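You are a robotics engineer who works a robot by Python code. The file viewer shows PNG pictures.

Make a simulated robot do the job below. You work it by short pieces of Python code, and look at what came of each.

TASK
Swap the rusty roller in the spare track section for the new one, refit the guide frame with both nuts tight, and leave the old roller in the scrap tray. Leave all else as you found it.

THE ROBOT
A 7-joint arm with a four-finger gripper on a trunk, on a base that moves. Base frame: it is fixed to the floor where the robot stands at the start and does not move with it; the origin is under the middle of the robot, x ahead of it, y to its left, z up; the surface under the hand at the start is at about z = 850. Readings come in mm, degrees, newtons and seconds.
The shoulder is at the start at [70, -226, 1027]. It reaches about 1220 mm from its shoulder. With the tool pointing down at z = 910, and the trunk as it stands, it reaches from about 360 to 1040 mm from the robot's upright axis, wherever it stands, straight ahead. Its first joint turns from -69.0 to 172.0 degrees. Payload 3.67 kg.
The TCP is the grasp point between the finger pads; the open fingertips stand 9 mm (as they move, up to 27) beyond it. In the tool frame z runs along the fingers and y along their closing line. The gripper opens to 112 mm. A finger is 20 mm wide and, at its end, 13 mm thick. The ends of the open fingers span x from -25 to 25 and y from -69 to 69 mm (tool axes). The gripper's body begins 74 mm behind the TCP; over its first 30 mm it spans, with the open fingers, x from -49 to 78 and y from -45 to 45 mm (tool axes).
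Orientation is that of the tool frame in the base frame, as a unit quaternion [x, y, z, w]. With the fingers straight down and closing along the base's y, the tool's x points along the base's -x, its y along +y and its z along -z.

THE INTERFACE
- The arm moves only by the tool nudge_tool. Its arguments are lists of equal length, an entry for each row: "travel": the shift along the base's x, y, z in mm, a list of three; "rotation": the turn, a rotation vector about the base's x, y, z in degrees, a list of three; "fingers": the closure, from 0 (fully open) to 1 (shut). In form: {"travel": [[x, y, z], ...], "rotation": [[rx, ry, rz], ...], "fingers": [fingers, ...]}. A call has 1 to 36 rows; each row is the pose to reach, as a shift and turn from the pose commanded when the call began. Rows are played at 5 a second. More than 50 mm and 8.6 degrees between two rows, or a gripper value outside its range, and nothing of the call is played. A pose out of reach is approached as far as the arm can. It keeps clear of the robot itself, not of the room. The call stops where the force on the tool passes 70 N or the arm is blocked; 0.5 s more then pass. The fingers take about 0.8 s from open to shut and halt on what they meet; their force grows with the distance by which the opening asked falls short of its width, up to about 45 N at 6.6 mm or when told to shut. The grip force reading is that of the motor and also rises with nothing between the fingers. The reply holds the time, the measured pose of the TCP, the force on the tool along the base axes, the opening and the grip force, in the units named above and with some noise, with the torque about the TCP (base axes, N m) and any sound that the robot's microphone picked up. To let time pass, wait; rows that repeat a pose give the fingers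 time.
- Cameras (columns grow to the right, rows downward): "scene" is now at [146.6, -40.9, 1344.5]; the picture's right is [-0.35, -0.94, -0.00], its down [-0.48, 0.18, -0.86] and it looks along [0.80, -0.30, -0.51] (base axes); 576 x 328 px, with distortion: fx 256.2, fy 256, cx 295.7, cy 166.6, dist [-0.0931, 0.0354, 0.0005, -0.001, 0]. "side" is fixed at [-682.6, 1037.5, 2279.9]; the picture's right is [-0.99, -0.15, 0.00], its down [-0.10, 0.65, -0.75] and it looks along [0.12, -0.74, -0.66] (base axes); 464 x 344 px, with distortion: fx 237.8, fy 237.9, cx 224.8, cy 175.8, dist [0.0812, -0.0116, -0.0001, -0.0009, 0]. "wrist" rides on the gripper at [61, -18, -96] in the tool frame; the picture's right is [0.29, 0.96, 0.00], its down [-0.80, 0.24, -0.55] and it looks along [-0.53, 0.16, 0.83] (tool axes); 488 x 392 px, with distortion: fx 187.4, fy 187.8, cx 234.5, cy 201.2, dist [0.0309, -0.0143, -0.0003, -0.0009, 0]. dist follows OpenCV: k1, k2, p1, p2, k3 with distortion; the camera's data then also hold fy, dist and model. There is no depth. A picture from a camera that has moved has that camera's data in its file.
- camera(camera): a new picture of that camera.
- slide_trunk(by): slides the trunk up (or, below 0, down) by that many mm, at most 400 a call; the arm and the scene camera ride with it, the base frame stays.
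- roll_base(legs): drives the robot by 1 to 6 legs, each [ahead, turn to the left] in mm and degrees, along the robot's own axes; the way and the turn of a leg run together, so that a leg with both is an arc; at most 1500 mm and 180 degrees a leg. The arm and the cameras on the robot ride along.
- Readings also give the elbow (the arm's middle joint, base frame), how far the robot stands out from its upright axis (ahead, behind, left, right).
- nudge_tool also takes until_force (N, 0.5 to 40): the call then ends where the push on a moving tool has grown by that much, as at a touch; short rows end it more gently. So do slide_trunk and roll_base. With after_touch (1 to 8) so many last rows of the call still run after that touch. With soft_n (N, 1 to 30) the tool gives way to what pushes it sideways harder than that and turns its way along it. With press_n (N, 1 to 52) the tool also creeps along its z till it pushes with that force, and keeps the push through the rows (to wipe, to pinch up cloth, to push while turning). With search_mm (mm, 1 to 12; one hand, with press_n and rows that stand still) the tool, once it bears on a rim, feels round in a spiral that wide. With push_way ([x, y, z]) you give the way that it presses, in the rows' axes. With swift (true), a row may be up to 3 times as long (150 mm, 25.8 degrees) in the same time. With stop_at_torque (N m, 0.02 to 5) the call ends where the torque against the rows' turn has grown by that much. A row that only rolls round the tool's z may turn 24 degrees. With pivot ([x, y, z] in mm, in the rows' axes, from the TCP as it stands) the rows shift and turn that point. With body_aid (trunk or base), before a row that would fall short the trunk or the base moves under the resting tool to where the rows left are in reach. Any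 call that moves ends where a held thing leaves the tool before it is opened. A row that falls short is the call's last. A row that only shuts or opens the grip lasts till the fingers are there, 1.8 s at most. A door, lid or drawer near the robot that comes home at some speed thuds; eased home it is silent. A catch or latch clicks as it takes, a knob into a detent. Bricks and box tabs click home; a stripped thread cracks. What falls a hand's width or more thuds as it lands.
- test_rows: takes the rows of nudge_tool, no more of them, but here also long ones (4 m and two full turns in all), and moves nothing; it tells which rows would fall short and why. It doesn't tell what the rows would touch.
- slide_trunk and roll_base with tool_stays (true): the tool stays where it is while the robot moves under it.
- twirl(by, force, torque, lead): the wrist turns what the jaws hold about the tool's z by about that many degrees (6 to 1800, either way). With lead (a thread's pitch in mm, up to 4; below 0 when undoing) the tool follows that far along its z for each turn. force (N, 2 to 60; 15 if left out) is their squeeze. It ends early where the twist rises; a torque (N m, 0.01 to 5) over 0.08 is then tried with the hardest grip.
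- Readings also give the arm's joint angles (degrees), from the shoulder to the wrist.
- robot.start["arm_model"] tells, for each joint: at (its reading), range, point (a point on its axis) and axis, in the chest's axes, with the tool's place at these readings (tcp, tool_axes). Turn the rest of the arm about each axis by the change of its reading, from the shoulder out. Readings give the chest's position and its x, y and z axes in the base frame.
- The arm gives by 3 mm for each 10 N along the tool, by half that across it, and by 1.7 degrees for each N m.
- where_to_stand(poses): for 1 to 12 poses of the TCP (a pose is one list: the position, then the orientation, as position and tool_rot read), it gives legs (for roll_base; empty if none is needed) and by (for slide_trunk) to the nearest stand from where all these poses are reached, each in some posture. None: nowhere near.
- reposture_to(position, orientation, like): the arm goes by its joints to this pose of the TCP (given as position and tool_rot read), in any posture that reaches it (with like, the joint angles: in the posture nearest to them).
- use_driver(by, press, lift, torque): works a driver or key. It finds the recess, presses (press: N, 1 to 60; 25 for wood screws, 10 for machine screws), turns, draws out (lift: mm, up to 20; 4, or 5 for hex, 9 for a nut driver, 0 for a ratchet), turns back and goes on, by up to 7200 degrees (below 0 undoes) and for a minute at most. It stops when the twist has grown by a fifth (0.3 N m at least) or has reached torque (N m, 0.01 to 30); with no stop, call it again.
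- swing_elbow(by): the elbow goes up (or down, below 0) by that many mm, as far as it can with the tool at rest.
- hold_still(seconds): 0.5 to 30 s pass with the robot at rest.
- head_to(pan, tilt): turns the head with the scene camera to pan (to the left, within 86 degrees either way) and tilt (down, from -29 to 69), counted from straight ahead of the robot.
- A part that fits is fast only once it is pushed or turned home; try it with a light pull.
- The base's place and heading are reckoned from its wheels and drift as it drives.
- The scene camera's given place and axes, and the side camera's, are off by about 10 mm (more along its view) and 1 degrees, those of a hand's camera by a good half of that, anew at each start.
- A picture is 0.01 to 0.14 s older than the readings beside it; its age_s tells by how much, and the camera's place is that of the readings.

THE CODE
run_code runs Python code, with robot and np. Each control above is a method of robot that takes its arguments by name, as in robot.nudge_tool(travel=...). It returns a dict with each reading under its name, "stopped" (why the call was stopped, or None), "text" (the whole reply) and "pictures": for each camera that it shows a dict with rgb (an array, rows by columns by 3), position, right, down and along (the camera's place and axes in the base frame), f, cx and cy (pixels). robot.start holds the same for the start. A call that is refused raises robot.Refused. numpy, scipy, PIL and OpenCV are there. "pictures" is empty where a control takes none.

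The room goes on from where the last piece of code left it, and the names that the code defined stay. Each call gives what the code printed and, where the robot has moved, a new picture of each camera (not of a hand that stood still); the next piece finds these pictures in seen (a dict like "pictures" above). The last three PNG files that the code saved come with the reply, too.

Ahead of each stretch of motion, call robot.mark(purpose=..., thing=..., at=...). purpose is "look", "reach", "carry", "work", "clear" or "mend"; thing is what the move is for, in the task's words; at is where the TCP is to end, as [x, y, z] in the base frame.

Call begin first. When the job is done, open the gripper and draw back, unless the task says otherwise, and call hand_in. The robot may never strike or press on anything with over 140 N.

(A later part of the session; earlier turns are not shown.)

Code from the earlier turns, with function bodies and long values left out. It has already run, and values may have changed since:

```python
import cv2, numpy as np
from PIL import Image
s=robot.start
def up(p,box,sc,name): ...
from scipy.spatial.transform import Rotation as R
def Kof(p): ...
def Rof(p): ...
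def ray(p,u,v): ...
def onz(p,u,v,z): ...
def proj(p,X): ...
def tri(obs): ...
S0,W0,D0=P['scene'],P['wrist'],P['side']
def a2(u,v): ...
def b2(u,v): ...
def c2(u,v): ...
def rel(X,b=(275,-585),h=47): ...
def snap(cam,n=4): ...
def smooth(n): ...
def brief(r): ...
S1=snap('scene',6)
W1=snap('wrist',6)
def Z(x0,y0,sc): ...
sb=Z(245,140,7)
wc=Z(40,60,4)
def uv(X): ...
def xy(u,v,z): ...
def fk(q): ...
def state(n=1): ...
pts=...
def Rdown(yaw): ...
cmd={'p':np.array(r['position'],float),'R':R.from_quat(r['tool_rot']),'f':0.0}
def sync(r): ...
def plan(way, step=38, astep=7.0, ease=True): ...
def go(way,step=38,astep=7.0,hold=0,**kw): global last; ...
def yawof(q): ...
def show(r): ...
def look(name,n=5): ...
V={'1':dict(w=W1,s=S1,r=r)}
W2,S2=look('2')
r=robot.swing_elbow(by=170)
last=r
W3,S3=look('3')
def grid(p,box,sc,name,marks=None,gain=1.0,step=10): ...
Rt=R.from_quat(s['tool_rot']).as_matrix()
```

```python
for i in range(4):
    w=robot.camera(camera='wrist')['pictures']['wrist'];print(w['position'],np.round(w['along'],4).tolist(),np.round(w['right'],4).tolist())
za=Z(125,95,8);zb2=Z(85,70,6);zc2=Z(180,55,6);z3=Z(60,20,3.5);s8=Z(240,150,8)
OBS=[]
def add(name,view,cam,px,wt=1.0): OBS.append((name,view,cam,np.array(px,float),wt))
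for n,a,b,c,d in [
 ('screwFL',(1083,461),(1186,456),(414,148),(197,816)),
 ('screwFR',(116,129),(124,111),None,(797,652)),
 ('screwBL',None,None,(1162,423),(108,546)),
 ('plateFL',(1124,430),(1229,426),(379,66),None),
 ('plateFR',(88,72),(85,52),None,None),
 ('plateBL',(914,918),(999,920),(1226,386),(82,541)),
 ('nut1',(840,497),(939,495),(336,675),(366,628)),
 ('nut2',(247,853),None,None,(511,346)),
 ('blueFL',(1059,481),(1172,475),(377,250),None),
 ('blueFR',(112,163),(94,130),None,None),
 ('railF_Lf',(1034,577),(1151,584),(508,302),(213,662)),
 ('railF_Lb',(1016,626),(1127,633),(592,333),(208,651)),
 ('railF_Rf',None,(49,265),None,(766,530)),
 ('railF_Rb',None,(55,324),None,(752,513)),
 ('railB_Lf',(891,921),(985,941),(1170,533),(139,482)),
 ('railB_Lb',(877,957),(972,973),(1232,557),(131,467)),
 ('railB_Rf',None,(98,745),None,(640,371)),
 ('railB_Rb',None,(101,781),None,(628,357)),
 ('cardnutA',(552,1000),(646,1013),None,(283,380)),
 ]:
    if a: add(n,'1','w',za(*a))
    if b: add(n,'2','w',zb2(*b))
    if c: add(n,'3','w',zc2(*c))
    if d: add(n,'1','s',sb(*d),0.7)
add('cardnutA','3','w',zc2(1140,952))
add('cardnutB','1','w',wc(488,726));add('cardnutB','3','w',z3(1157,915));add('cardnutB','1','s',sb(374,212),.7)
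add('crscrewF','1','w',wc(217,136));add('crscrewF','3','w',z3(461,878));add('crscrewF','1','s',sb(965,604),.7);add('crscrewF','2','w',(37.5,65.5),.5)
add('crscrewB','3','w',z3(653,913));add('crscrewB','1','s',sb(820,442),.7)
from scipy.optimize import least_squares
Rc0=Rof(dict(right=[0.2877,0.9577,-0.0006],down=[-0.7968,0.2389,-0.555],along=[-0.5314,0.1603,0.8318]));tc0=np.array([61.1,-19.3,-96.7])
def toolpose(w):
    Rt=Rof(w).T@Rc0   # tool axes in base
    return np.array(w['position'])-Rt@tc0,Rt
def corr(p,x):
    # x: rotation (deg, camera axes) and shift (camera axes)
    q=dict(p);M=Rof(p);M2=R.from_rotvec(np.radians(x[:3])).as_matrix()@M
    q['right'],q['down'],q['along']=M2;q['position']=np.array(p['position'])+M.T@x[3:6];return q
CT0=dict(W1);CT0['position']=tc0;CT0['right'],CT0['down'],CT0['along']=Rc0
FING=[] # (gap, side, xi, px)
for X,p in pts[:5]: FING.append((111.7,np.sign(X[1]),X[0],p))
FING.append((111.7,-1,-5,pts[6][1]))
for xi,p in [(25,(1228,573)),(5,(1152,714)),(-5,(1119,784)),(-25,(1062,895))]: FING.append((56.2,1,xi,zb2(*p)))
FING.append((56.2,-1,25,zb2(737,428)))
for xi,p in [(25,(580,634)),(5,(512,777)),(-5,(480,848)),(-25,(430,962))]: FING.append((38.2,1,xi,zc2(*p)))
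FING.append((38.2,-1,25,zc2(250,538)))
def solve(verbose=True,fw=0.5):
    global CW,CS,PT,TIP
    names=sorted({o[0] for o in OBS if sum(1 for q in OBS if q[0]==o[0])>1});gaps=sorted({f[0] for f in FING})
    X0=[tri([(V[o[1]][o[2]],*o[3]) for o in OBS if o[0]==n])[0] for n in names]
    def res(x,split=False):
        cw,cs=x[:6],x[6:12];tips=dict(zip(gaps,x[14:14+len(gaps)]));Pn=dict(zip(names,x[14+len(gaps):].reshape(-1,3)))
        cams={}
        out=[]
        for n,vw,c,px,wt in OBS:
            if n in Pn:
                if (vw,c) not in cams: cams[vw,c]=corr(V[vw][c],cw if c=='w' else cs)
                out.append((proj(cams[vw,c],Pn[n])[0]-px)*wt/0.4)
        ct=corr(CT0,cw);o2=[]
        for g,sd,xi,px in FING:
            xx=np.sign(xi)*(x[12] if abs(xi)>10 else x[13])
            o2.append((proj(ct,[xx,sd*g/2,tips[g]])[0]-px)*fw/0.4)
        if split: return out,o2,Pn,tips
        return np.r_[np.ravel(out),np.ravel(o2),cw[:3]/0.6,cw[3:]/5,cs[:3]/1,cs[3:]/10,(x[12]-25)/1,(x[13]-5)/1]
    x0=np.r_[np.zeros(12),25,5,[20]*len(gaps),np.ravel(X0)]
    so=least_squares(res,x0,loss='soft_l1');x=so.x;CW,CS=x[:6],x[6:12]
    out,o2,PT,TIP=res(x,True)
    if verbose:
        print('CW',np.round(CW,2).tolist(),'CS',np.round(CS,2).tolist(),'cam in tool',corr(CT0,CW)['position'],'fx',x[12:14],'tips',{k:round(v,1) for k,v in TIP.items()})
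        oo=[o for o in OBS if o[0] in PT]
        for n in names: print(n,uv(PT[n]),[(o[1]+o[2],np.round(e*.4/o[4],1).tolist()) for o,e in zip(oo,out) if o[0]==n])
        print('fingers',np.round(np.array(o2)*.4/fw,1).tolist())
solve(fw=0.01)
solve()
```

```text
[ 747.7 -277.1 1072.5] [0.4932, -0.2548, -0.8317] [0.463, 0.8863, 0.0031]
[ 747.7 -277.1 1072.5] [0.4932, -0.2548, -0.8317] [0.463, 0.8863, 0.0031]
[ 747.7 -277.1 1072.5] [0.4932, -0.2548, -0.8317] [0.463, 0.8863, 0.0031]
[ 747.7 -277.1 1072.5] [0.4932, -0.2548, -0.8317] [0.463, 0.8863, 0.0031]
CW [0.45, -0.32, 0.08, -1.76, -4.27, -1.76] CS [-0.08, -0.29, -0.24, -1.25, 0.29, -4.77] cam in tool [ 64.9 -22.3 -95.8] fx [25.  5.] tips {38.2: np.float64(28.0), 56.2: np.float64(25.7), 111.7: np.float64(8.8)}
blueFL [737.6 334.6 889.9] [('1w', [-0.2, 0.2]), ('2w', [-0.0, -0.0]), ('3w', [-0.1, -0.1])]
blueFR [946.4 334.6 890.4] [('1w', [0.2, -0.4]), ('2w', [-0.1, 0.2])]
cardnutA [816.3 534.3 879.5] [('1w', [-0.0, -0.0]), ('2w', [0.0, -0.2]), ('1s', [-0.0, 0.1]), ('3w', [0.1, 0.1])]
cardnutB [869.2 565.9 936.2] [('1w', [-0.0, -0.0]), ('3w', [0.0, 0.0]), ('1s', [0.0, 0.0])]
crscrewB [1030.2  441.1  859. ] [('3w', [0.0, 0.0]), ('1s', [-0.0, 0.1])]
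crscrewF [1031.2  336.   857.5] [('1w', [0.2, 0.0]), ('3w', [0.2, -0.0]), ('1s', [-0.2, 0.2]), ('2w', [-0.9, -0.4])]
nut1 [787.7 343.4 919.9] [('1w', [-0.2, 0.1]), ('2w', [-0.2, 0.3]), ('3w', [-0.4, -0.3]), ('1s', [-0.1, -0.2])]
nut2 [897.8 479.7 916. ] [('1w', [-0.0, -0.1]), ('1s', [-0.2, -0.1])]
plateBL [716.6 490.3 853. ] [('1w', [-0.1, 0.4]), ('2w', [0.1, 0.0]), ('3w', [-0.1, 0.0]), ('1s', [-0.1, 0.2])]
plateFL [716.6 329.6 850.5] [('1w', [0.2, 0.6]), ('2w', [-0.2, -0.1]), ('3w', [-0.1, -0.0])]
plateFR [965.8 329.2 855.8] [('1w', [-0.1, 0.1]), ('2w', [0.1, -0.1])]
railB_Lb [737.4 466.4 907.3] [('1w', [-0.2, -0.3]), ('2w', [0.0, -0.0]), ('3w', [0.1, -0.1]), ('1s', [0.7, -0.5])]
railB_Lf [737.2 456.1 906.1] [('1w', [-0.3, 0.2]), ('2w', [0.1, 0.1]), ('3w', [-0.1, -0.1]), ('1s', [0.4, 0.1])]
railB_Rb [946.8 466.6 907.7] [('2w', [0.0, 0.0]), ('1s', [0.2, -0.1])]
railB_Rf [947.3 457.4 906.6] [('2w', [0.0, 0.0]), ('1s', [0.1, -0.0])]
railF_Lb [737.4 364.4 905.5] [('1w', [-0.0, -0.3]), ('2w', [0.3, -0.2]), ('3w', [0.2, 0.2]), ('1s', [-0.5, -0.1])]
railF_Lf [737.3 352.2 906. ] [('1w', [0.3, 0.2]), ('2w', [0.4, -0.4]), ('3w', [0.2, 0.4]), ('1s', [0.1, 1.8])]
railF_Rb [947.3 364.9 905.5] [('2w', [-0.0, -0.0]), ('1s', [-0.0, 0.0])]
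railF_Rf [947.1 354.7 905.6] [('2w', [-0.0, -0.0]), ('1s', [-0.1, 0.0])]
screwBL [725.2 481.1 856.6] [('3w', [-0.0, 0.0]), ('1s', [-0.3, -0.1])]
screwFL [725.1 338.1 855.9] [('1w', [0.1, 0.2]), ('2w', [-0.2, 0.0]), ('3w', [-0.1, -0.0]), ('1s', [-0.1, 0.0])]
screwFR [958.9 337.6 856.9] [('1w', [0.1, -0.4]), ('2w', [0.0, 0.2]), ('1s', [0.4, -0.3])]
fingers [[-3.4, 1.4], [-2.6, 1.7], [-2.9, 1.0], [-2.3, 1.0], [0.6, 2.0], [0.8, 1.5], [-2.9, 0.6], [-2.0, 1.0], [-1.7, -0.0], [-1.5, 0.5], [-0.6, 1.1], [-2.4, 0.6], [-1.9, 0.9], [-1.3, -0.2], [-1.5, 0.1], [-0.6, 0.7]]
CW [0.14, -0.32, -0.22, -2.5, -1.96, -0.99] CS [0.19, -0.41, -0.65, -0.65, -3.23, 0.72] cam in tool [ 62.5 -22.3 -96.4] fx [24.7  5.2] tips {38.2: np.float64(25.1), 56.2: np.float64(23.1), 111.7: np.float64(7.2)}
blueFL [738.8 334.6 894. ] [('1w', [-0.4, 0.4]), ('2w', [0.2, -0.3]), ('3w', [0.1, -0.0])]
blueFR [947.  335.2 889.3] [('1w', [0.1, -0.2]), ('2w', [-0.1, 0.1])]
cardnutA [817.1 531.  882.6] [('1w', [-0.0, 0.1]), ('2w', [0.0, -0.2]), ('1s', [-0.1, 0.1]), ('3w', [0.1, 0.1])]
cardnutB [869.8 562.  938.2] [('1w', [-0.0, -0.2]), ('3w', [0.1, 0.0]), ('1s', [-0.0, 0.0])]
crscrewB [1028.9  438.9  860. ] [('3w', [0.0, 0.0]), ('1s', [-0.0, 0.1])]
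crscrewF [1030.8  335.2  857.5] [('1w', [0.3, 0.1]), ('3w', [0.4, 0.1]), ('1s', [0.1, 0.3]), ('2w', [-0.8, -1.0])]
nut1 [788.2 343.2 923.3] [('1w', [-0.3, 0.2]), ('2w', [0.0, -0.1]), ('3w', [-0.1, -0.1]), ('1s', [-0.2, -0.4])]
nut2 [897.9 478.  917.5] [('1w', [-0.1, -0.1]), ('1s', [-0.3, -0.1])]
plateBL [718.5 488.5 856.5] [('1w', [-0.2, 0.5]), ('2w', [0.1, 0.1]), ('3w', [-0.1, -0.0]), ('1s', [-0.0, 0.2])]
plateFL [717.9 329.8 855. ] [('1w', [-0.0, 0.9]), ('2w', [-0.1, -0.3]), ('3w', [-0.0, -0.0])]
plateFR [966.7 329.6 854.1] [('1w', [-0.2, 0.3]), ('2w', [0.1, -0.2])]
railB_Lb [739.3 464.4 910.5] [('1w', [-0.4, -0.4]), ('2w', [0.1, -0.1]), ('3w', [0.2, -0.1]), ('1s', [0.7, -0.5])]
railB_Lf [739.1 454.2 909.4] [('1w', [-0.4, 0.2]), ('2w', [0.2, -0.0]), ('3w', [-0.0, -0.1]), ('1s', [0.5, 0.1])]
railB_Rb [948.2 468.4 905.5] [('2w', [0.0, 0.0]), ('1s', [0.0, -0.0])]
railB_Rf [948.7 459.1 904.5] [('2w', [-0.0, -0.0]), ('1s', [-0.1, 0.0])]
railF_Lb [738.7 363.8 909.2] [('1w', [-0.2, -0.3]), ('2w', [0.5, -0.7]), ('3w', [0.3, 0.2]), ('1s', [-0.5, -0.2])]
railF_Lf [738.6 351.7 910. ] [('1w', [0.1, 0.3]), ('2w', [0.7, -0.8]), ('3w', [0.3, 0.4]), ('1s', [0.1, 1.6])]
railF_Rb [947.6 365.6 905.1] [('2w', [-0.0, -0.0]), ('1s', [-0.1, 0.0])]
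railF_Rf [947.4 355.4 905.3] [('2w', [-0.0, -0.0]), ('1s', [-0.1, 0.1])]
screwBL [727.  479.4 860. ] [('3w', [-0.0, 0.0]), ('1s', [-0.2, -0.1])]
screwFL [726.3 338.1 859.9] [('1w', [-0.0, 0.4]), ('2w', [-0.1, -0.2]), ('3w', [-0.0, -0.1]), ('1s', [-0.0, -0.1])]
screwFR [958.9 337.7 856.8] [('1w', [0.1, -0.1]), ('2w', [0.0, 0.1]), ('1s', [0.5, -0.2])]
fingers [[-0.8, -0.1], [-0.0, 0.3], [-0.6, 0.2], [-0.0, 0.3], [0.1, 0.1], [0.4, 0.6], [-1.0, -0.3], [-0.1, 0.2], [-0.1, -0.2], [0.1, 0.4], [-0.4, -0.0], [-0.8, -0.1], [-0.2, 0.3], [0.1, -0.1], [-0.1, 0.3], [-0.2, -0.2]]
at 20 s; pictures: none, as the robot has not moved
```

```python
LEVEL=[['railF_Lf','railF_Lb','railF_Rf','railF_Rb','railB_Lf','railB_Lb','railB_Rf','railB_Rb'],['screwFL','screwFR','screwBL'],['nut1','nut2'],['blueFL','blueFR'],['crscrewF','crscrewB']]
DV={}
def cam(view,c='w'):
    p=corr(V[view][c],CW if c=='w' else CS)
    if c=='w' and view in DV: p=corr(p,DV[view])
    return p
def solve(verbose=True,fw=0.4,only=None):
    global CW,CS,PT,TIP,DV
    names=sorted({o[0] for o in OBS if sum(1 for q in OBS if q[0]==o[0])>1});gaps=sorted({f[0] for f in FING})
    views=sorted({o[1] for o in OBS if o[2]=='w'})
    X0=[tri([(V[o[1]][o[2]],*o[3]) for o in OBS if o[0]==n])[0] for n in names]
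    ng=len(gaps);nv=len(views)
    def res(x,split=False):
        cw,cs=x[:6],x[6:12];tips=dict(zip(gaps,x[15:15+ng]));dv=dict(zip(views,x[15+ng:15+ng+6*nv].reshape(-1,6)));Pn=dict(zip(names,x[15+ng+6*nv:].reshape(-1,3)))
        cams={};out=[]
        for n,vw,c,px,wt in OBS:
            if n in Pn:
                if (vw,c) not in cams:
                    p=corr(corr(V[vw][c],cw),dv[vw]) if c=='w' else corr(V[vw][c],cs)
                    cams[vw,c]=(np.array(p['position']),np.array([p['right'],p['down'],p['along']]),p)
                o,M,p=cams[vw,c];out.append((fproj(p,M@(Pn[n]-o))-px)*wt/0.3)
        ct=corr(CT0,cw);o2=[];M=np.array([ct['right'],ct['down'],ct['along']])
        for g,sd,xi,px in FING:
            xx=np.sign(xi)*(x[12] if abs(xi)>10 else x[13])
            o2.append((fproj(ct,M@(np.array([xx,sd*(g/2+x[14]),tips[g]])-ct['position']))-px)*fw/0.3)
        if split: return out,o2,Pn,tips,dv
        lv=[]
        for L in LEVEL:
            zz=np.array([Pn[n][2] for n in L if n in Pn])
            if len(zz)>1: lv+=list((zz-zz.mean())/0.3)
        return np.r_[np.ravel(out),np.ravel(o2),lv,cw[:3]/0.6,cw[3:]/5,cs[:3]/1,cs[3:]/10,(x[12]-25)/1,(x[13]-5)/1,x[14]/1,np.ravel([d/np.array([.1,.1,.1,.6,.6,.6]) for d in dv.values()])]
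    x0=np.r_[np.zeros(12),25,5,0,[20]*ng,np.zeros(6*nv),np.ravel(X0)]
    so=least_squares(res,x0,loss='soft_l1',f_scale=1.5);x=so.x;CW,CS=x[:6],x[6:12]
    out,o2,PT,TIP,DV=res(x,True)
    if verbose:
        print('CW',np.round(CW,2).tolist(),'CS',np.round(CS,2).tolist(),'cam in tool',corr(CT0,CW)['position'],'fx',x[12:15],'tips',{k:round(float(v),1) for k,v in TIP.items()},'cost',round(so.cost,1))
        print({k:np.round(v,2).tolist() for k,v in DV.items()})
        oo=[o for o in OBS if o[0] in PT]
        for n in names:
            if only is None or n in only: print(n,uv(PT[n]),[(o[1]+o[2],np.round(e*.3/o[4],1).tolist()) for o,e in zip(oo,out) if o[0]==n])
        print('fingers',np.round(np.array(o2)*.3/fw,1).tolist())
def fproj(p,Xc):
    x,y=Xc[0]/Xc[2],Xc[1]/Xc[2];k1,k2,p1,p2,k3=p['dist'];r2=x*x+y*y;f=1+k1*r2+k2*r2*r2+k3*r2**3
    return np.array([p['f']*(x*f+2*p1*x*y+p2*(r2+2*x*x))+p['cx'],p['fy']*(y*f+p1*(r2+2*y*y)+2*p2*x*y)+p['cy']])
solve()
for k in V: print(k,uv(toolpose(V[k]['w'])[0]),uv(V[k]['r']['position']))
def circ(c,r,n=40): 
    a=np.linspace(0,2*np.pi,n);return np.array(c)+r*np.c_[np.cos(a),np.sin(a),0*a]
n1=PT['nut1']
grid(W3,(210,140,260,190),14,'a.png',[proj(cam('3'),circ(n1,12)),proj(cam('3'),circ(n1-[0,0,8],12))])
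grid(S1,(280,215,315,250),20,'b.png',[proj(cam('1','s'),circ(n1,12)),proj(cam('1','s'),circ(n1-[0,0,8],12)),proj(cam('1','s'),circ(n1-[0,0,30],6))])
```

```text
CW [0.3, -0.22, -0.06, -2.34, -2.45, -0.8] CS [0.12, -0.49, -0.3, -2.38, -2.74, -0.53] cam in tool [ 62.8 -22.3 -96. ] fx [24.7  5.2  0.2] tips {38.2: 25.5, 56.2: 23.5, 111.7: 7.7} cost 30.1
{'1': [0.0, 0.01, -0.1, -0.12, -0.25, 0.25], '2': [-0.06, 0.02, 0.04, 0.08, -0.31, -0.45], '3': [0.03, -0.06, 0.05, 0.65, 0.05, -0.14]}
blueFL [739.  335.  892.4] [('1w', [-0.2, 0.1]), ('2w', [0.0, 0.0]), ('3w', [-0.1, -0.1])]
blueFR [946.  334.6 892.4] [('1w', [0.2, -0.3]), ('2w', [-0.1, 0.2])]
cardnutA [817.5 533.4 880.8] [('1w', [0.1, 0.0]), ('2w', [-0.0, -0.2]), ('1s', [-0.1, 0.1]), ('3w', [0.1, 0.1])]
cardnutB [870.4 565.  936.8] [('1w', [-0.0, -0.0]), ('3w', [0.0, 0.0]), ('1s', [0.0, 0.0])]
crscrewB [1031.6  441.3  858.7] [('3w', [0.1, -0.0]), ('1s', [0.2, 0.2])]
crscrewF [1030.9  335.8  858.6] [('1w', [0.1, 0.1]), ('3w', [0.1, 0.1]), ('1s', [-0.2, 0.3]), ('2w', [-0.5, -0.4])]
nut1 [788.5 343.7 922. ] [('1w', [-0.2, 0.0]), ('2w', [-0.2, 0.3]), ('3w', [-0.3, -0.3]), ('1s', [-0.1, -0.2])]
nut2 [897.1 475.1 921.9] [('1w', [0.0, -0.1]), ('1s', [-0.0, -0.5])]
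plateBL [718.4 490.  854.5] [('1w', [0.0, 0.3]), ('2w', [0.0, 0.1]), ('3w', [-0.1, 0.0]), ('1s', [-0.1, 0.2])]
plateFL [718.1 330.1 852.9] [('1w', [0.1, 0.4]), ('2w', [-0.2, -0.1]), ('3w', [-0.1, -0.1])]
plateFR [965.3 329.1 858.2] [('1w', [-0.2, 0.2]), ('2w', [0.1, -0.2])]
railB_Lb [739.1 466.4 908.2] [('1w', [-0.2, -0.5]), ('2w', [-0.1, -0.0]), ('3w', [0.1, -0.2]), ('1s', [0.7, -0.3])]
railB_Lf [738.9 455.3 908.1] [('1w', [-0.2, 0.1]), ('2w', [0.2, 0.2]), ('3w', [-0.1, -0.1]), ('1s', [0.4, 0.1])]
railB_Rb [947.4 466.7 908.1] [('2w', [0.0, 0.0]), ('1s', [0.1, -0.0])]
railB_Rf [947.2 456.6 908.1] [('2w', [-0.0, -0.0]), ('1s', [-0.0, -0.0])]
railF_Lb [738.8 364.4 908.1] [('1w', [0.0, -0.4]), ('2w', [0.4, -0.2]), ('3w', [0.2, 0.3]), ('1s', [-0.4, -0.2])]
railF_Lf [738.7 352.5 908.2] [('1w', [0.3, 0.0]), ('2w', [0.4, -0.4]), ('3w', [0.3, 0.4]), ('1s', [0.1, 1.8])]
railF_Rb [946.5 364.5 908.1] [('2w', [-0.0, -0.0]), ('1s', [-0.2, -0.1])]
railF_Rf [946.5 354.5 908.1] [('2w', [-0.0, -0.0]), ('1s', [-0.2, -0.1])]
screwBL [726.8 480.4 858.6] [('3w', [-0.0, 0.0]), ('1s', [-0.3, -0.0])]
screwFL [726.5 338.5 858.6] [('1w', [0.1, 0.1]), ('2w', [-0.2, 0.1]), ('3w', [-0.1, -0.0]), ('1s', [-0.0, -0.0])]
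screwFR [958.7 337.6 858.6] [('1w', [-0.0, -0.3]), ('2w', [0.1, 0.2]), ('1s', [0.4, -0.3])]
fingers [[-0.6, 0.1], [0.2, 0.3], [-0.5, 0.3], [0.1, 0.2], [0.1, -0.1], [0.4, 0.2], [-0.6, -0.2], [0.2, 0.2], [0.2, -0.2], [0.3, 0.2], [-0.4, -0.2], [-0.4, -0.0], [0.1, 0.3], [0.4, -0.1], [0.1, 0.1], [-0.2, -0.4]]
1 [ 794.1  294.4 1130.8] [ 794.3  295.4 1129.7]
2 [ 794.5  340.9 1027.6] [ 793.7  341.8 1028. ]
3 [789.1 344.8 975.8] [788.  346.  976.2]
at 20 s; pictures: a.png, b.png
```

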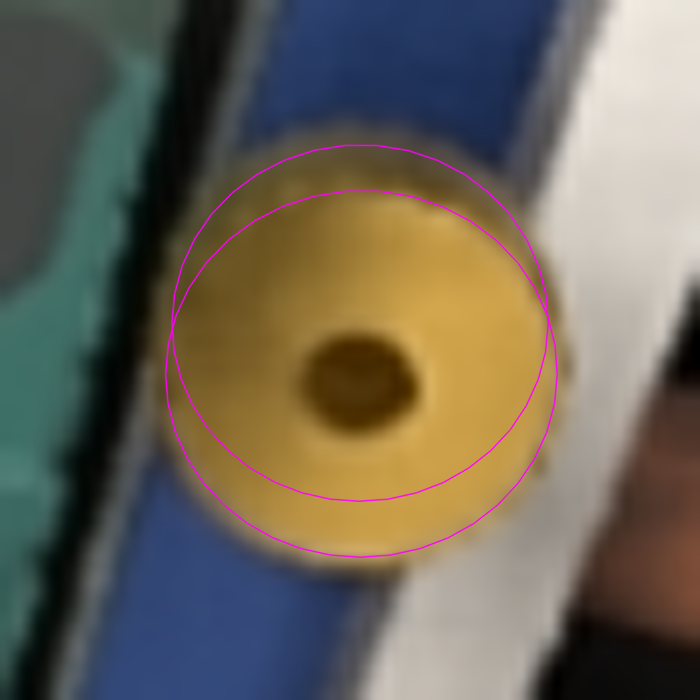

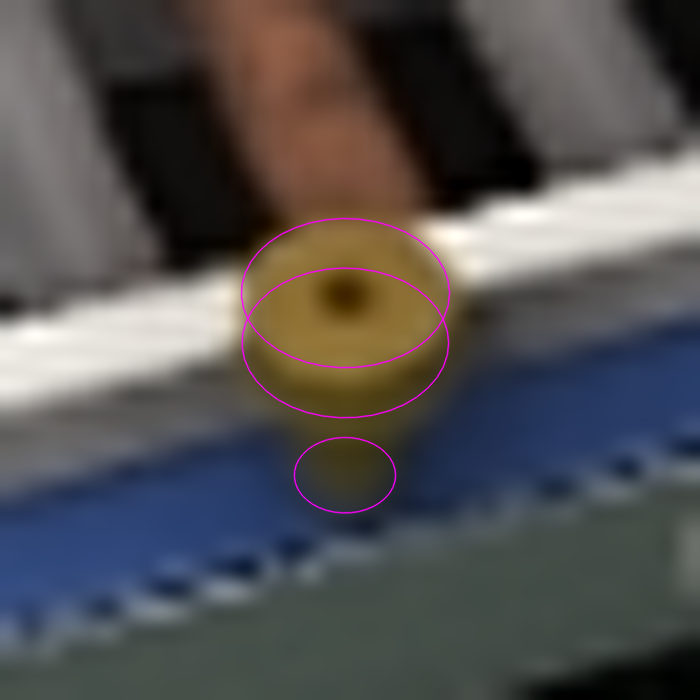

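```python
r=go([(xy(788,343.4,937.3),Rdown(-90),0.68)],step=14,hold=1)
W4,S4=look('4')
print(uv(toolpose(W4)[0]))
grid(cam('4'),(150,110,340,290),6,'a.png',[proj(cam('4'),circ(n1,13)),proj(cam('4'),circ(n1-[0,0,10],13))])
grid(S4,(265,190,335,255),14,'b.png')
```

```text
{'t': 20.9, 'position': [804.1, -304.7, 937.0], 'tool_rot': [0.377, 0.926, 0.001, 0.0], 'force': [-0.7, -0.4, 1.0], 'wrist_torque': [-0.01, -0.04, 0.04], 'finger_gap': 35.7, 'grasp_force': 0.0, 'joint angles': [165.5, 2.3, 5.5, 129.2, -6.0, -36.5, 101.4], 'stopped': None}
["joints allow a turn about the tool's z of: [70.0, -330.0]"]
uv [787.7 344.9 937. ] rot [  0.1   0.  -89.9] cmd [788.  343.4 937.3] elbow uv [ 844.2   32.6 1522.5] trunk [-476.0, 364.0]
[787.5 344.7 936.9]
at 21 s; pictures: scene, wrist, side, a.png, b.png
```

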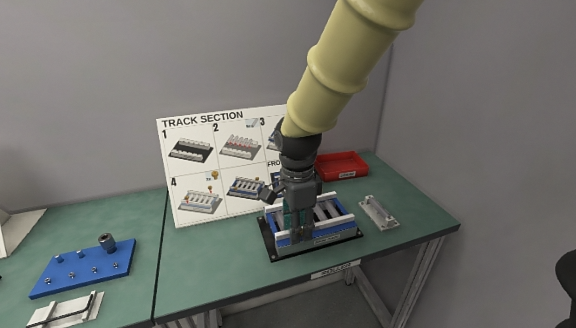

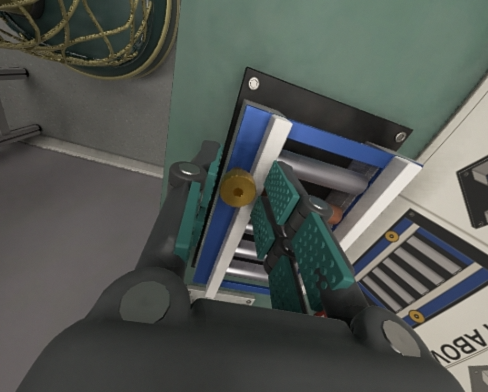

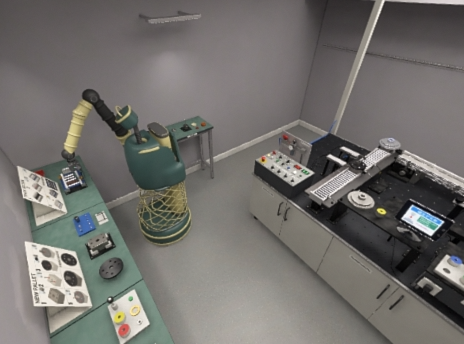

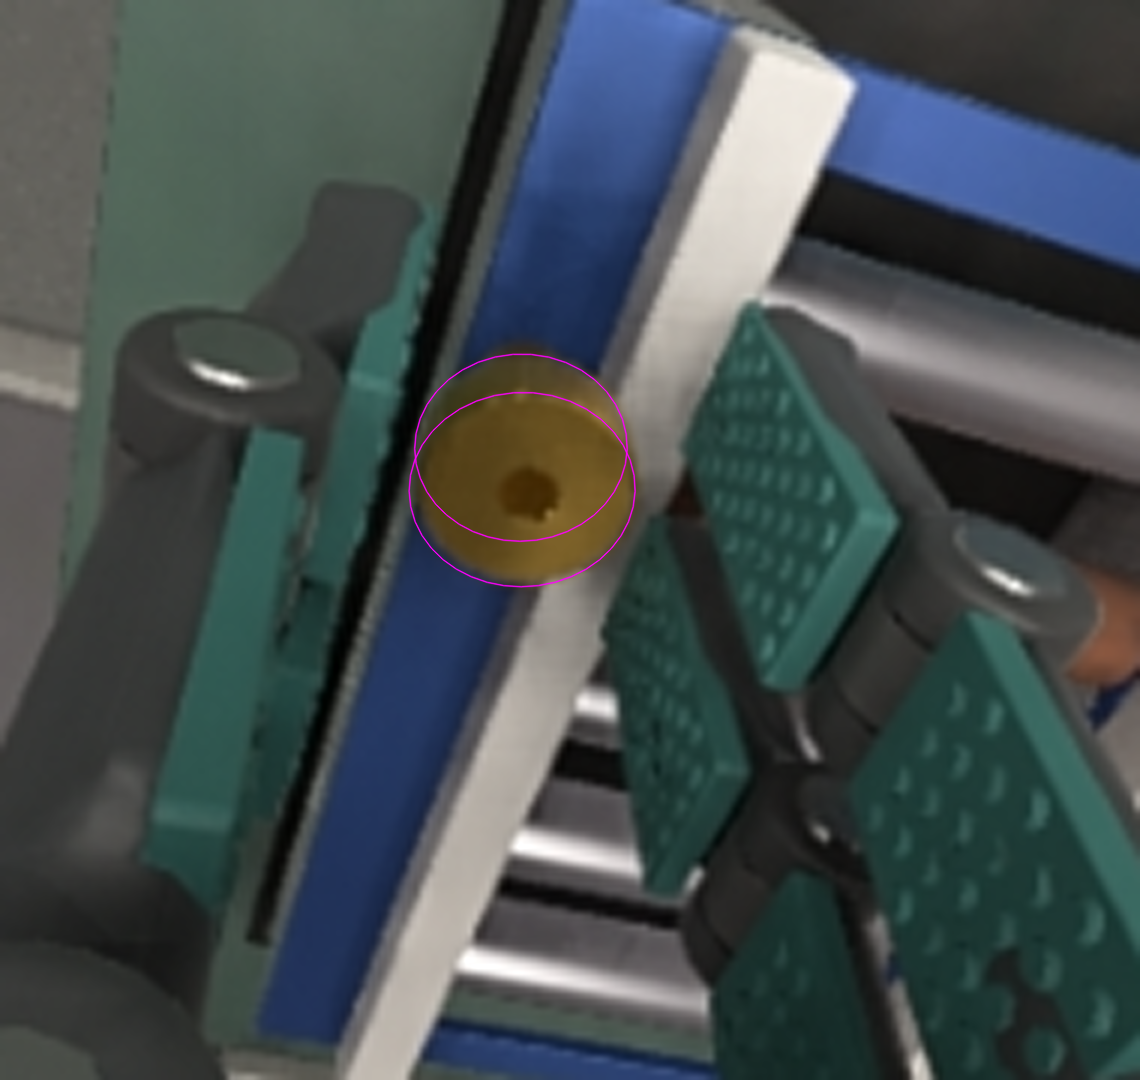

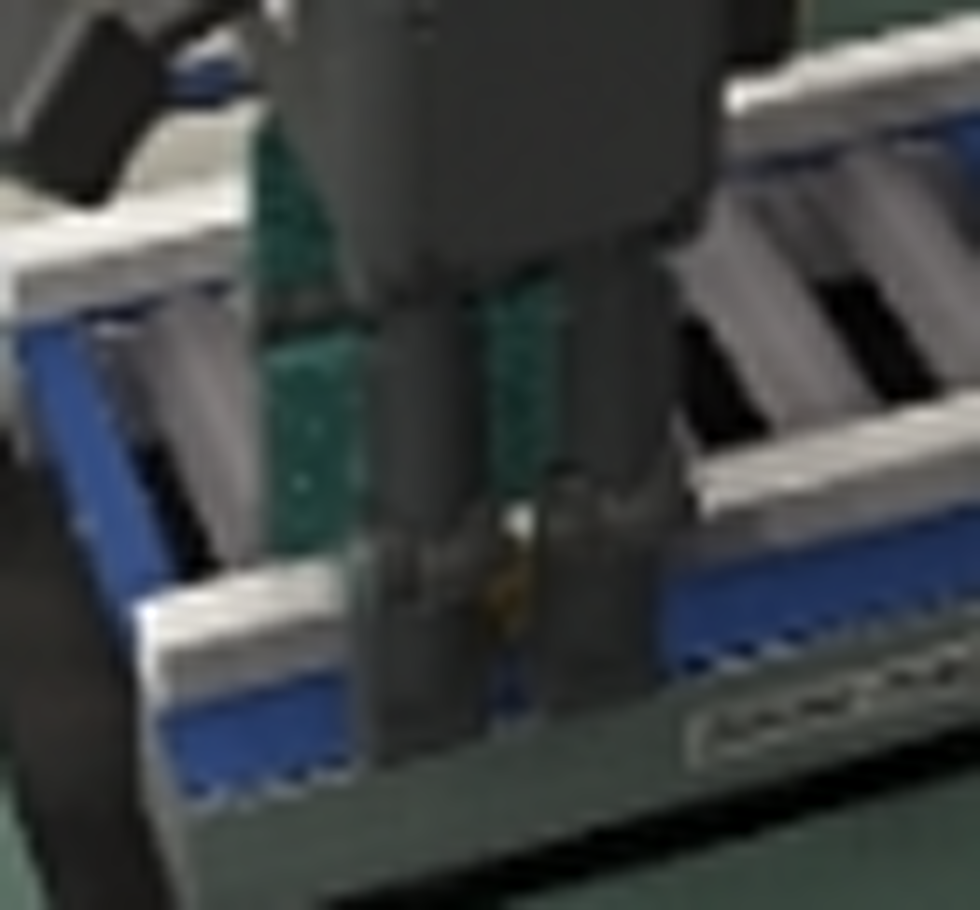

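```python
z4=Z(150,110,6)
add('nut1','4','w',z4(529,494));add('railF_Lf','4','w',z4(747,36));add('railF_Lb','4','w',z4(857,83))
for xi,p in [(25,(750,302)),(5,(681,448)),(-5,(650,520)),(-25,(601,632))]: FING.append((35.7,1,xi,z4(*p)))
FING.append((35.7,-1,25,z4(436,208)))
grid(W4,(230,55,430,200),6,'a.png',gain=1.2)
grid(W4,(340,190,488,340),6,'b.png',gain=1.2)
```

```text
at 21 s; pictures: a.png, b.png
```

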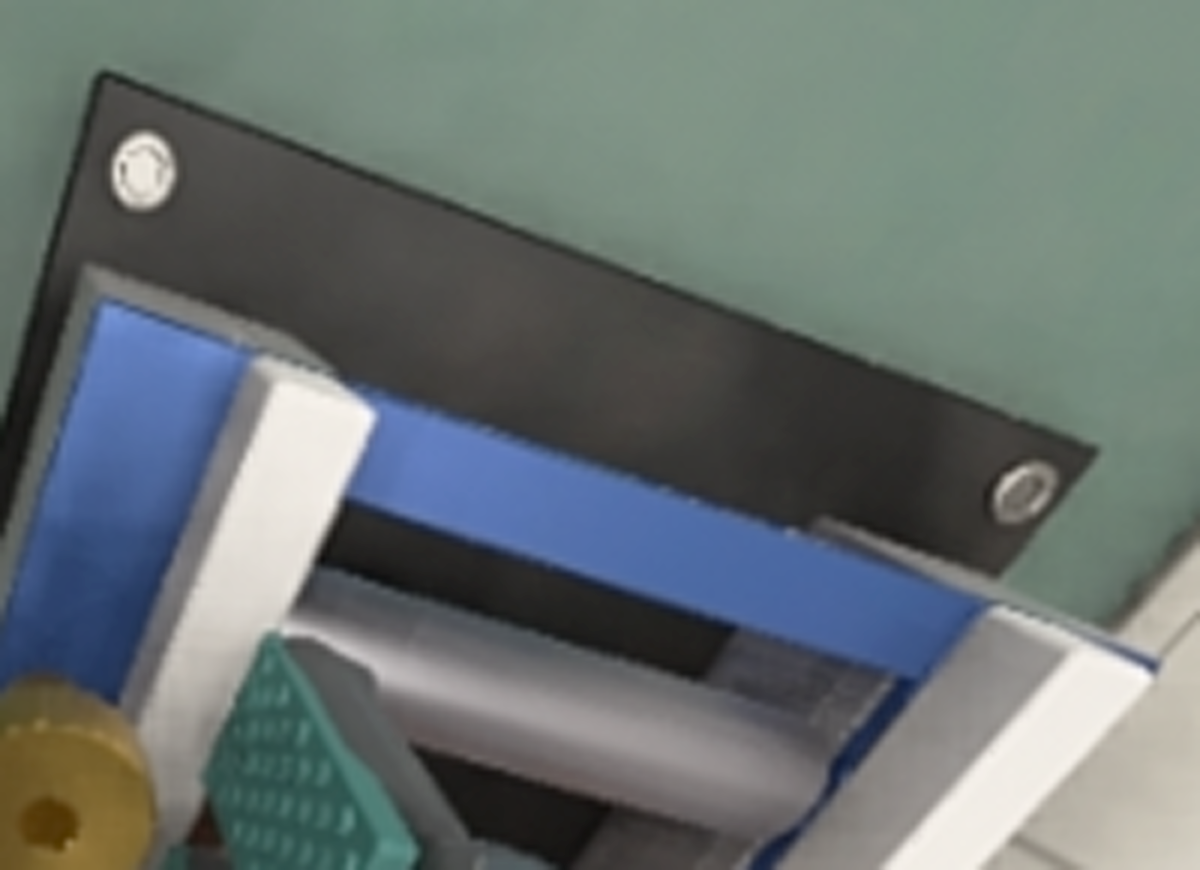

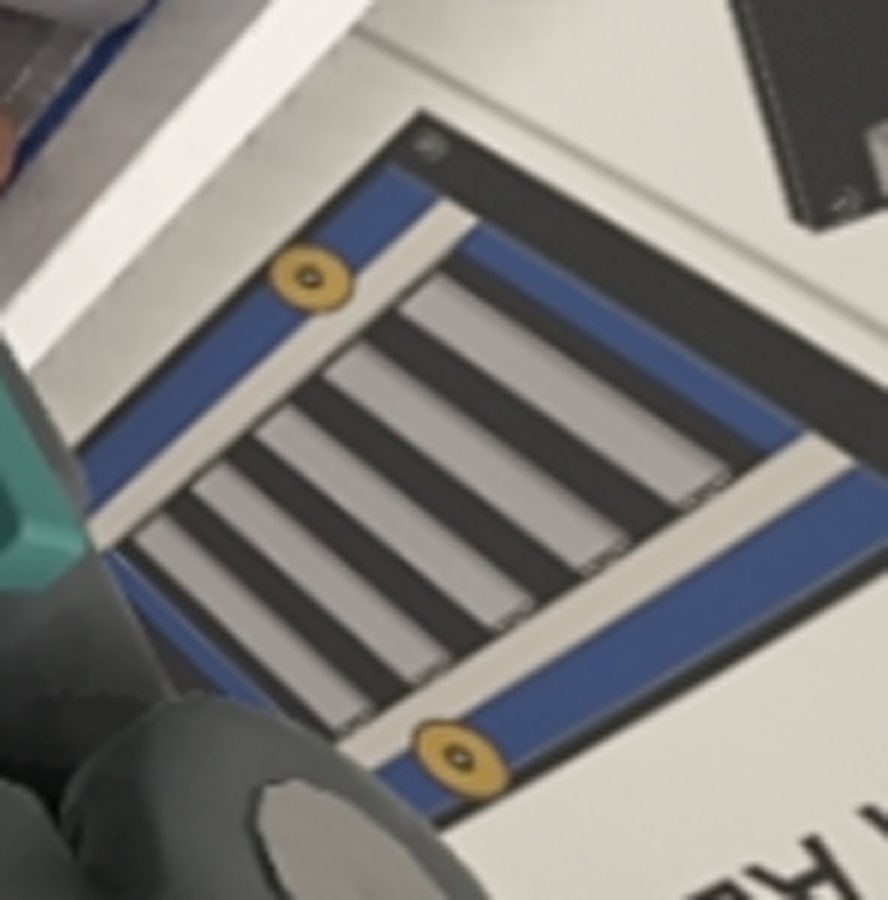

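```python
z4a=Z(230,55,6);z4b=Z(340,190,6)
for n,p in [('screwFL',(143,171)),('screwBL',(1025,491)),('plateBL',(1100,449)),('blueFL',(104,297)),('railB_Lf',(1077,646)),('railB_Lb',(1153,675))]: add(n,'4','w',z4a(*p))
add('cardnutA','4','w',z4b(310,276));add('cardnutB','4','w',z4b(460,758))
solve()
def intool(X,view): 
    p,Rt=toolpose(V[view]['w'] if view not in DV else corr(V[view]['w'],DV[view]));return Rt.T@(X-p)
print(intool(PT['nut1'],'4'),intool(PT['railF_Lb'],'4'))
```

```text
CW [0.32, -0.23, -0.06, -2.31, -2.65, -0.69] CS [0.13, -0.48, -0.32, -2.49, -2.81, -1.55] cam in tool [ 62.9 -22.3 -95.8] fx [24.7  5.3  0.2] tips {35.7: 25.4, 38.2: 25.8, 56.2: 23.8, 111.7: 7.9} cost 39.5
{'1': [0.01, 0.02, -0.1, -0.18, -0.2, 0.17], '2': [-0.05, 0.02, 0.04, -0.04, -0.23, -0.23], '3': [0.01, -0.07, 0.03, 0.95, -0.19, -0.02], '4': [0.0, 0.01, 0.02, -0.3, 0.11, -0.26]}
blueFL [738.6 335.6 890.8] [('1w', [-0.2, 0.1]), ('2w', [0.0, 0.0]), ('3w', [0.2, -0.3]), ('4w', [-0.2, 0.1])]
blueFR [946.8 335.1 890.8] [('1w', [0.1, -0.3]), ('2w', [-0.1, 0.2])]
cardnutA [817.6 534.8 879.3] [('1w', [0.0, 0.0]), ('2w', [-0.1, -0.2]), ('1s', [-0.1, 0.2]), ('3w', [0.0, -0.0]), ('4w', [0.1, 0.1])]
cardnutB [870.5 565.9 936.2] [('1w', [0.0, 0.0]), ('3w', [0.1, 0.0]), ('1s', [-0.0, 0.0]), ('4w', [-0.1, -0.0])]
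crscrewB [1032.3  441.9  857.6] [('3w', [0.1, -0.0]), ('1s', [0.2, 0.2])]
crscrewF [1031.5  336.2  857.5] [('1w', [0.1, 0.1]), ('3w', [0.1, 0.1]), ('1s', [-0.2, 0.3]), ('2w', [-0.5, -0.4])]
nut1 [788.5 344.2 921.3] [('1w', [-0.2, 0.1]), ('2w', [-0.2, 0.4]), ('3w', [-0.2, -0.1]), ('1s', [-0.1, -0.3]), ('4w', [-0.2, -0.2])]
nut2 [897.3 475.7 921.3] [('1w', [0.0, -0.1]), ('1s', [-0.0, -0.5])]
plateBL [718.1 490.7 853.9] [('1w', [0.0, 0.4]), ('2w', [0.1, 0.2]), ('3w', [-0.0, 0.1]), ('1s', [-0.1, 0.2]), ('4w', [-0.1, -0.1])]
plateFL [717.7 330.5 851.6] [('1w', [0.2, 0.4]), ('2w', [-0.2, -0.1]), ('3w', [-0.1, -0.0])]
plateFR [965.8 329.5 857.1] [('1w', [-0.2, 0.2]), ('2w', [0.1, -0.2])]
railB_Lb [738.9 467.4 907.1] [('1w', [-0.3, -0.4]), ('2w', [-0.2, -0.0]), ('3w', [0.0, -0.1]), ('1s', [0.7, -0.3]), ('4w', [0.1, -0.1])]
railB_Lf [738.7 456.1 907. ] [('1w', [-0.2, 0.0]), ('2w', [0.1, 0.1]), ('3w', [-0.3, -0.1]), ('1s', [0.4, 0.2]), ('4w', [0.2, 0.0])]
railB_Rb [947.9 467.7 907. ] [('2w', [0.0, 0.0]), ('1s', [0.2, -0.0])]
railB_Rf [947.8 457.5 907. ] [('2w', [-0.0, -0.0]), ('1s', [-0.0, -0.0])]
railF_Lb [738.7 365.  907. ] [('1w', [-0.1, -0.4]), ('2w', [0.2, -0.1]), ('3w', [0.3, 0.5]), ('1s', [-0.4, -0.2]), ('4w', [-0.1, -0.2])]
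railF_Lf [738.2 352.6 907. ] [('1w', [0.4, -0.1]), ('2w', [0.6, -0.7]), ('3w', [0.0, -0.1]), ('1s', [0.1, 2.0]), ('4w', [0.4, 0.6])]
railF_Rb [947.1 365.1 907. ] [('2w', [-0.0, -0.0]), ('1s', [-0.1, -0.1])]
railF_Rf [947.  354.9 907. ] [('2w', [-0.0, -0.0]), ('1s', [-0.2, -0.0])]
screwBL [726.5 481.3 857.6] [('3w', [0.0, -0.0]), ('1s', [-0.3, -0.0]), ('4w', [-0.1, 0.1])]
screwFL [726.3 338.9 857.5] [('1w', [0.1, 0.1]), ('2w', [-0.2, 0.1]), ('3w', [-0.1, 0.1]), ('1s', [-0.0, -0.0]), ('4w', [-0.1, -0.1])]
screwFR [959.2 338.  857.6] [('1w', [-0.0, -0.3]), ('2w', [0.1, 0.2]), ('1s', [0.4, -0.3])]
fingers [[-0.6, 0.0], [0.1, 0.2], [-0.6, 0.3], [-0.0, 0.2], [0.0, -0.2], [0.4, 0.3], [-0.6, -0.2], [0.2, 0.2], [0.1, -0.1], [0.3, 0.3], [-0.5, -0.3], [-0.4, -0.1], [0.1, 0.2], [0.3, -0.0], [0.1, 0.1], [-0.3, -0.4], [-0.3, 0.0], [0.5, -0.0], [0.5, -0.4], [0.2, 0.1], [0.5, 0.4]]
[-0.9 -0.2 15.9] [48.8 20.8 30.2]
at 21 s; pictures: none, as the robot has not moved
```

```python
robot.mark(purpose='work',thing='front nut',at=[804,-304,940])
r=robot.twirl(by=-720,force=20,torque=1.0,lead=-1.0);last=r;print(r['text']);print(uv(r['position']),yawof(R.from_quat(r['tool_rot'])),uv(r['elbow']))
W5,S5=look('5')
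print(uv(toolpose(W5)[0]))
grid(cam('5'),(150,110,340,290),6,'a.png',[proj(cam('5'),circ(PT['nut1'],13))])
```

```text
t: 66.2
position: [802.8, -304.8, 939.2]
tool_rot: [0.928, -0.372, 0.006, 0.002]
force: [0.0, -0.6, -1.0]
mean force: [-0.32, -0.18, 0.03]
wrist_torque: [-0.02, -0.01, 0.01]
finger_gap: 35.7
grasp_force: 0.1
joint angles: [161.6, 20.9, 17.7, 129.1, -37.6, -45.0, -48.7]
elbow: [759.1, -656.2, 1482.1]
trunk travel left (down, up): [-476.0, 364.0]
robot x, y, heading: [293.0, -582.2, 47.3]
stands out: [618.0, 280.0, 300.0, 481.0]
chest position: [292.7, -580.8, 1027.7]
chest axes: [[0.6759, 0.737, -0.0001], [-0.737, 0.6759, 0.0004], [0.0004, -0.0002, 1.0]]
head pan, tilt: [-20.5, 30.8]
fingers rolled: -720.0
strokes: 5
[786.8 343.9 939.2] [-0.8 -0.1 90.7] [1001.5   62.3 1482.1]
[787.3 342.3 940.1]
at 66 s; pictures: scene, wrist, side, a.png
```

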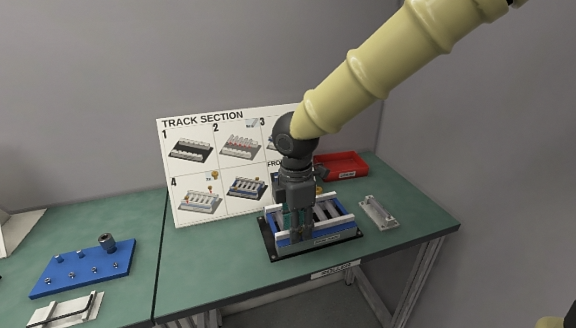

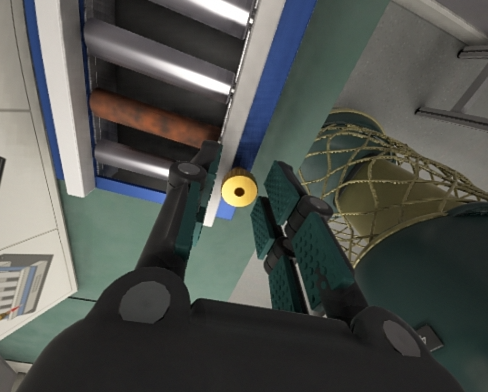

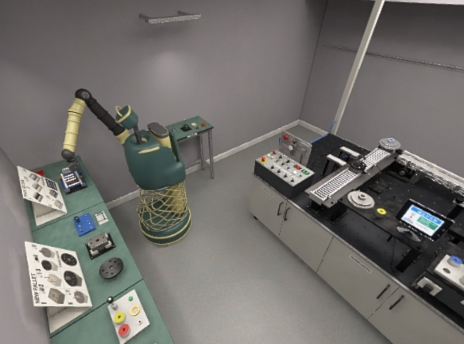

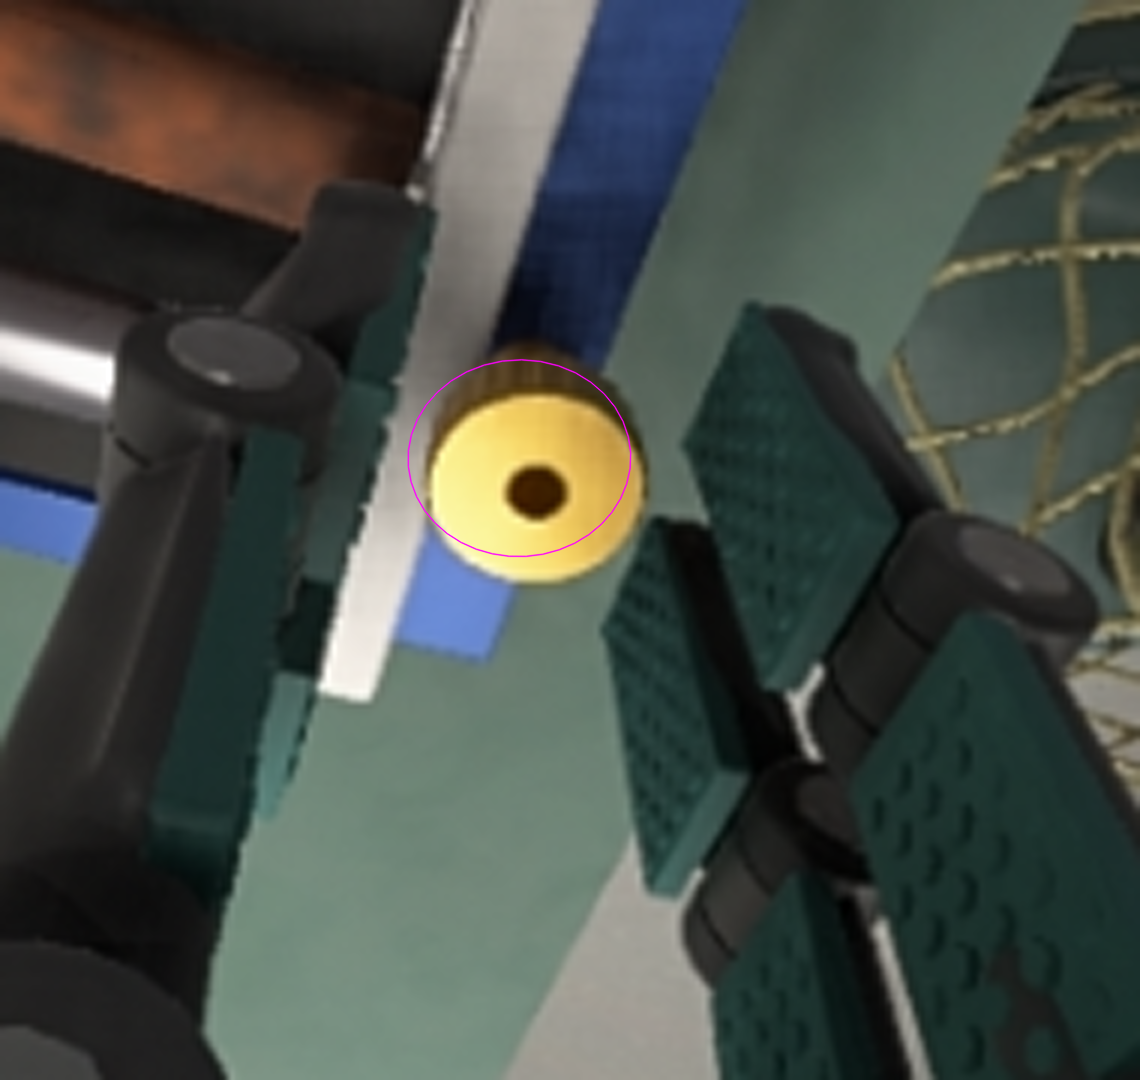

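```python
marks=[proj(cam('5'),PT[n]) for n in PT]
grid(W5,(20,0,260,230),5,'a.png',marks,gain=1.3)
```

```text
at 66 s; pictures: a.png
```

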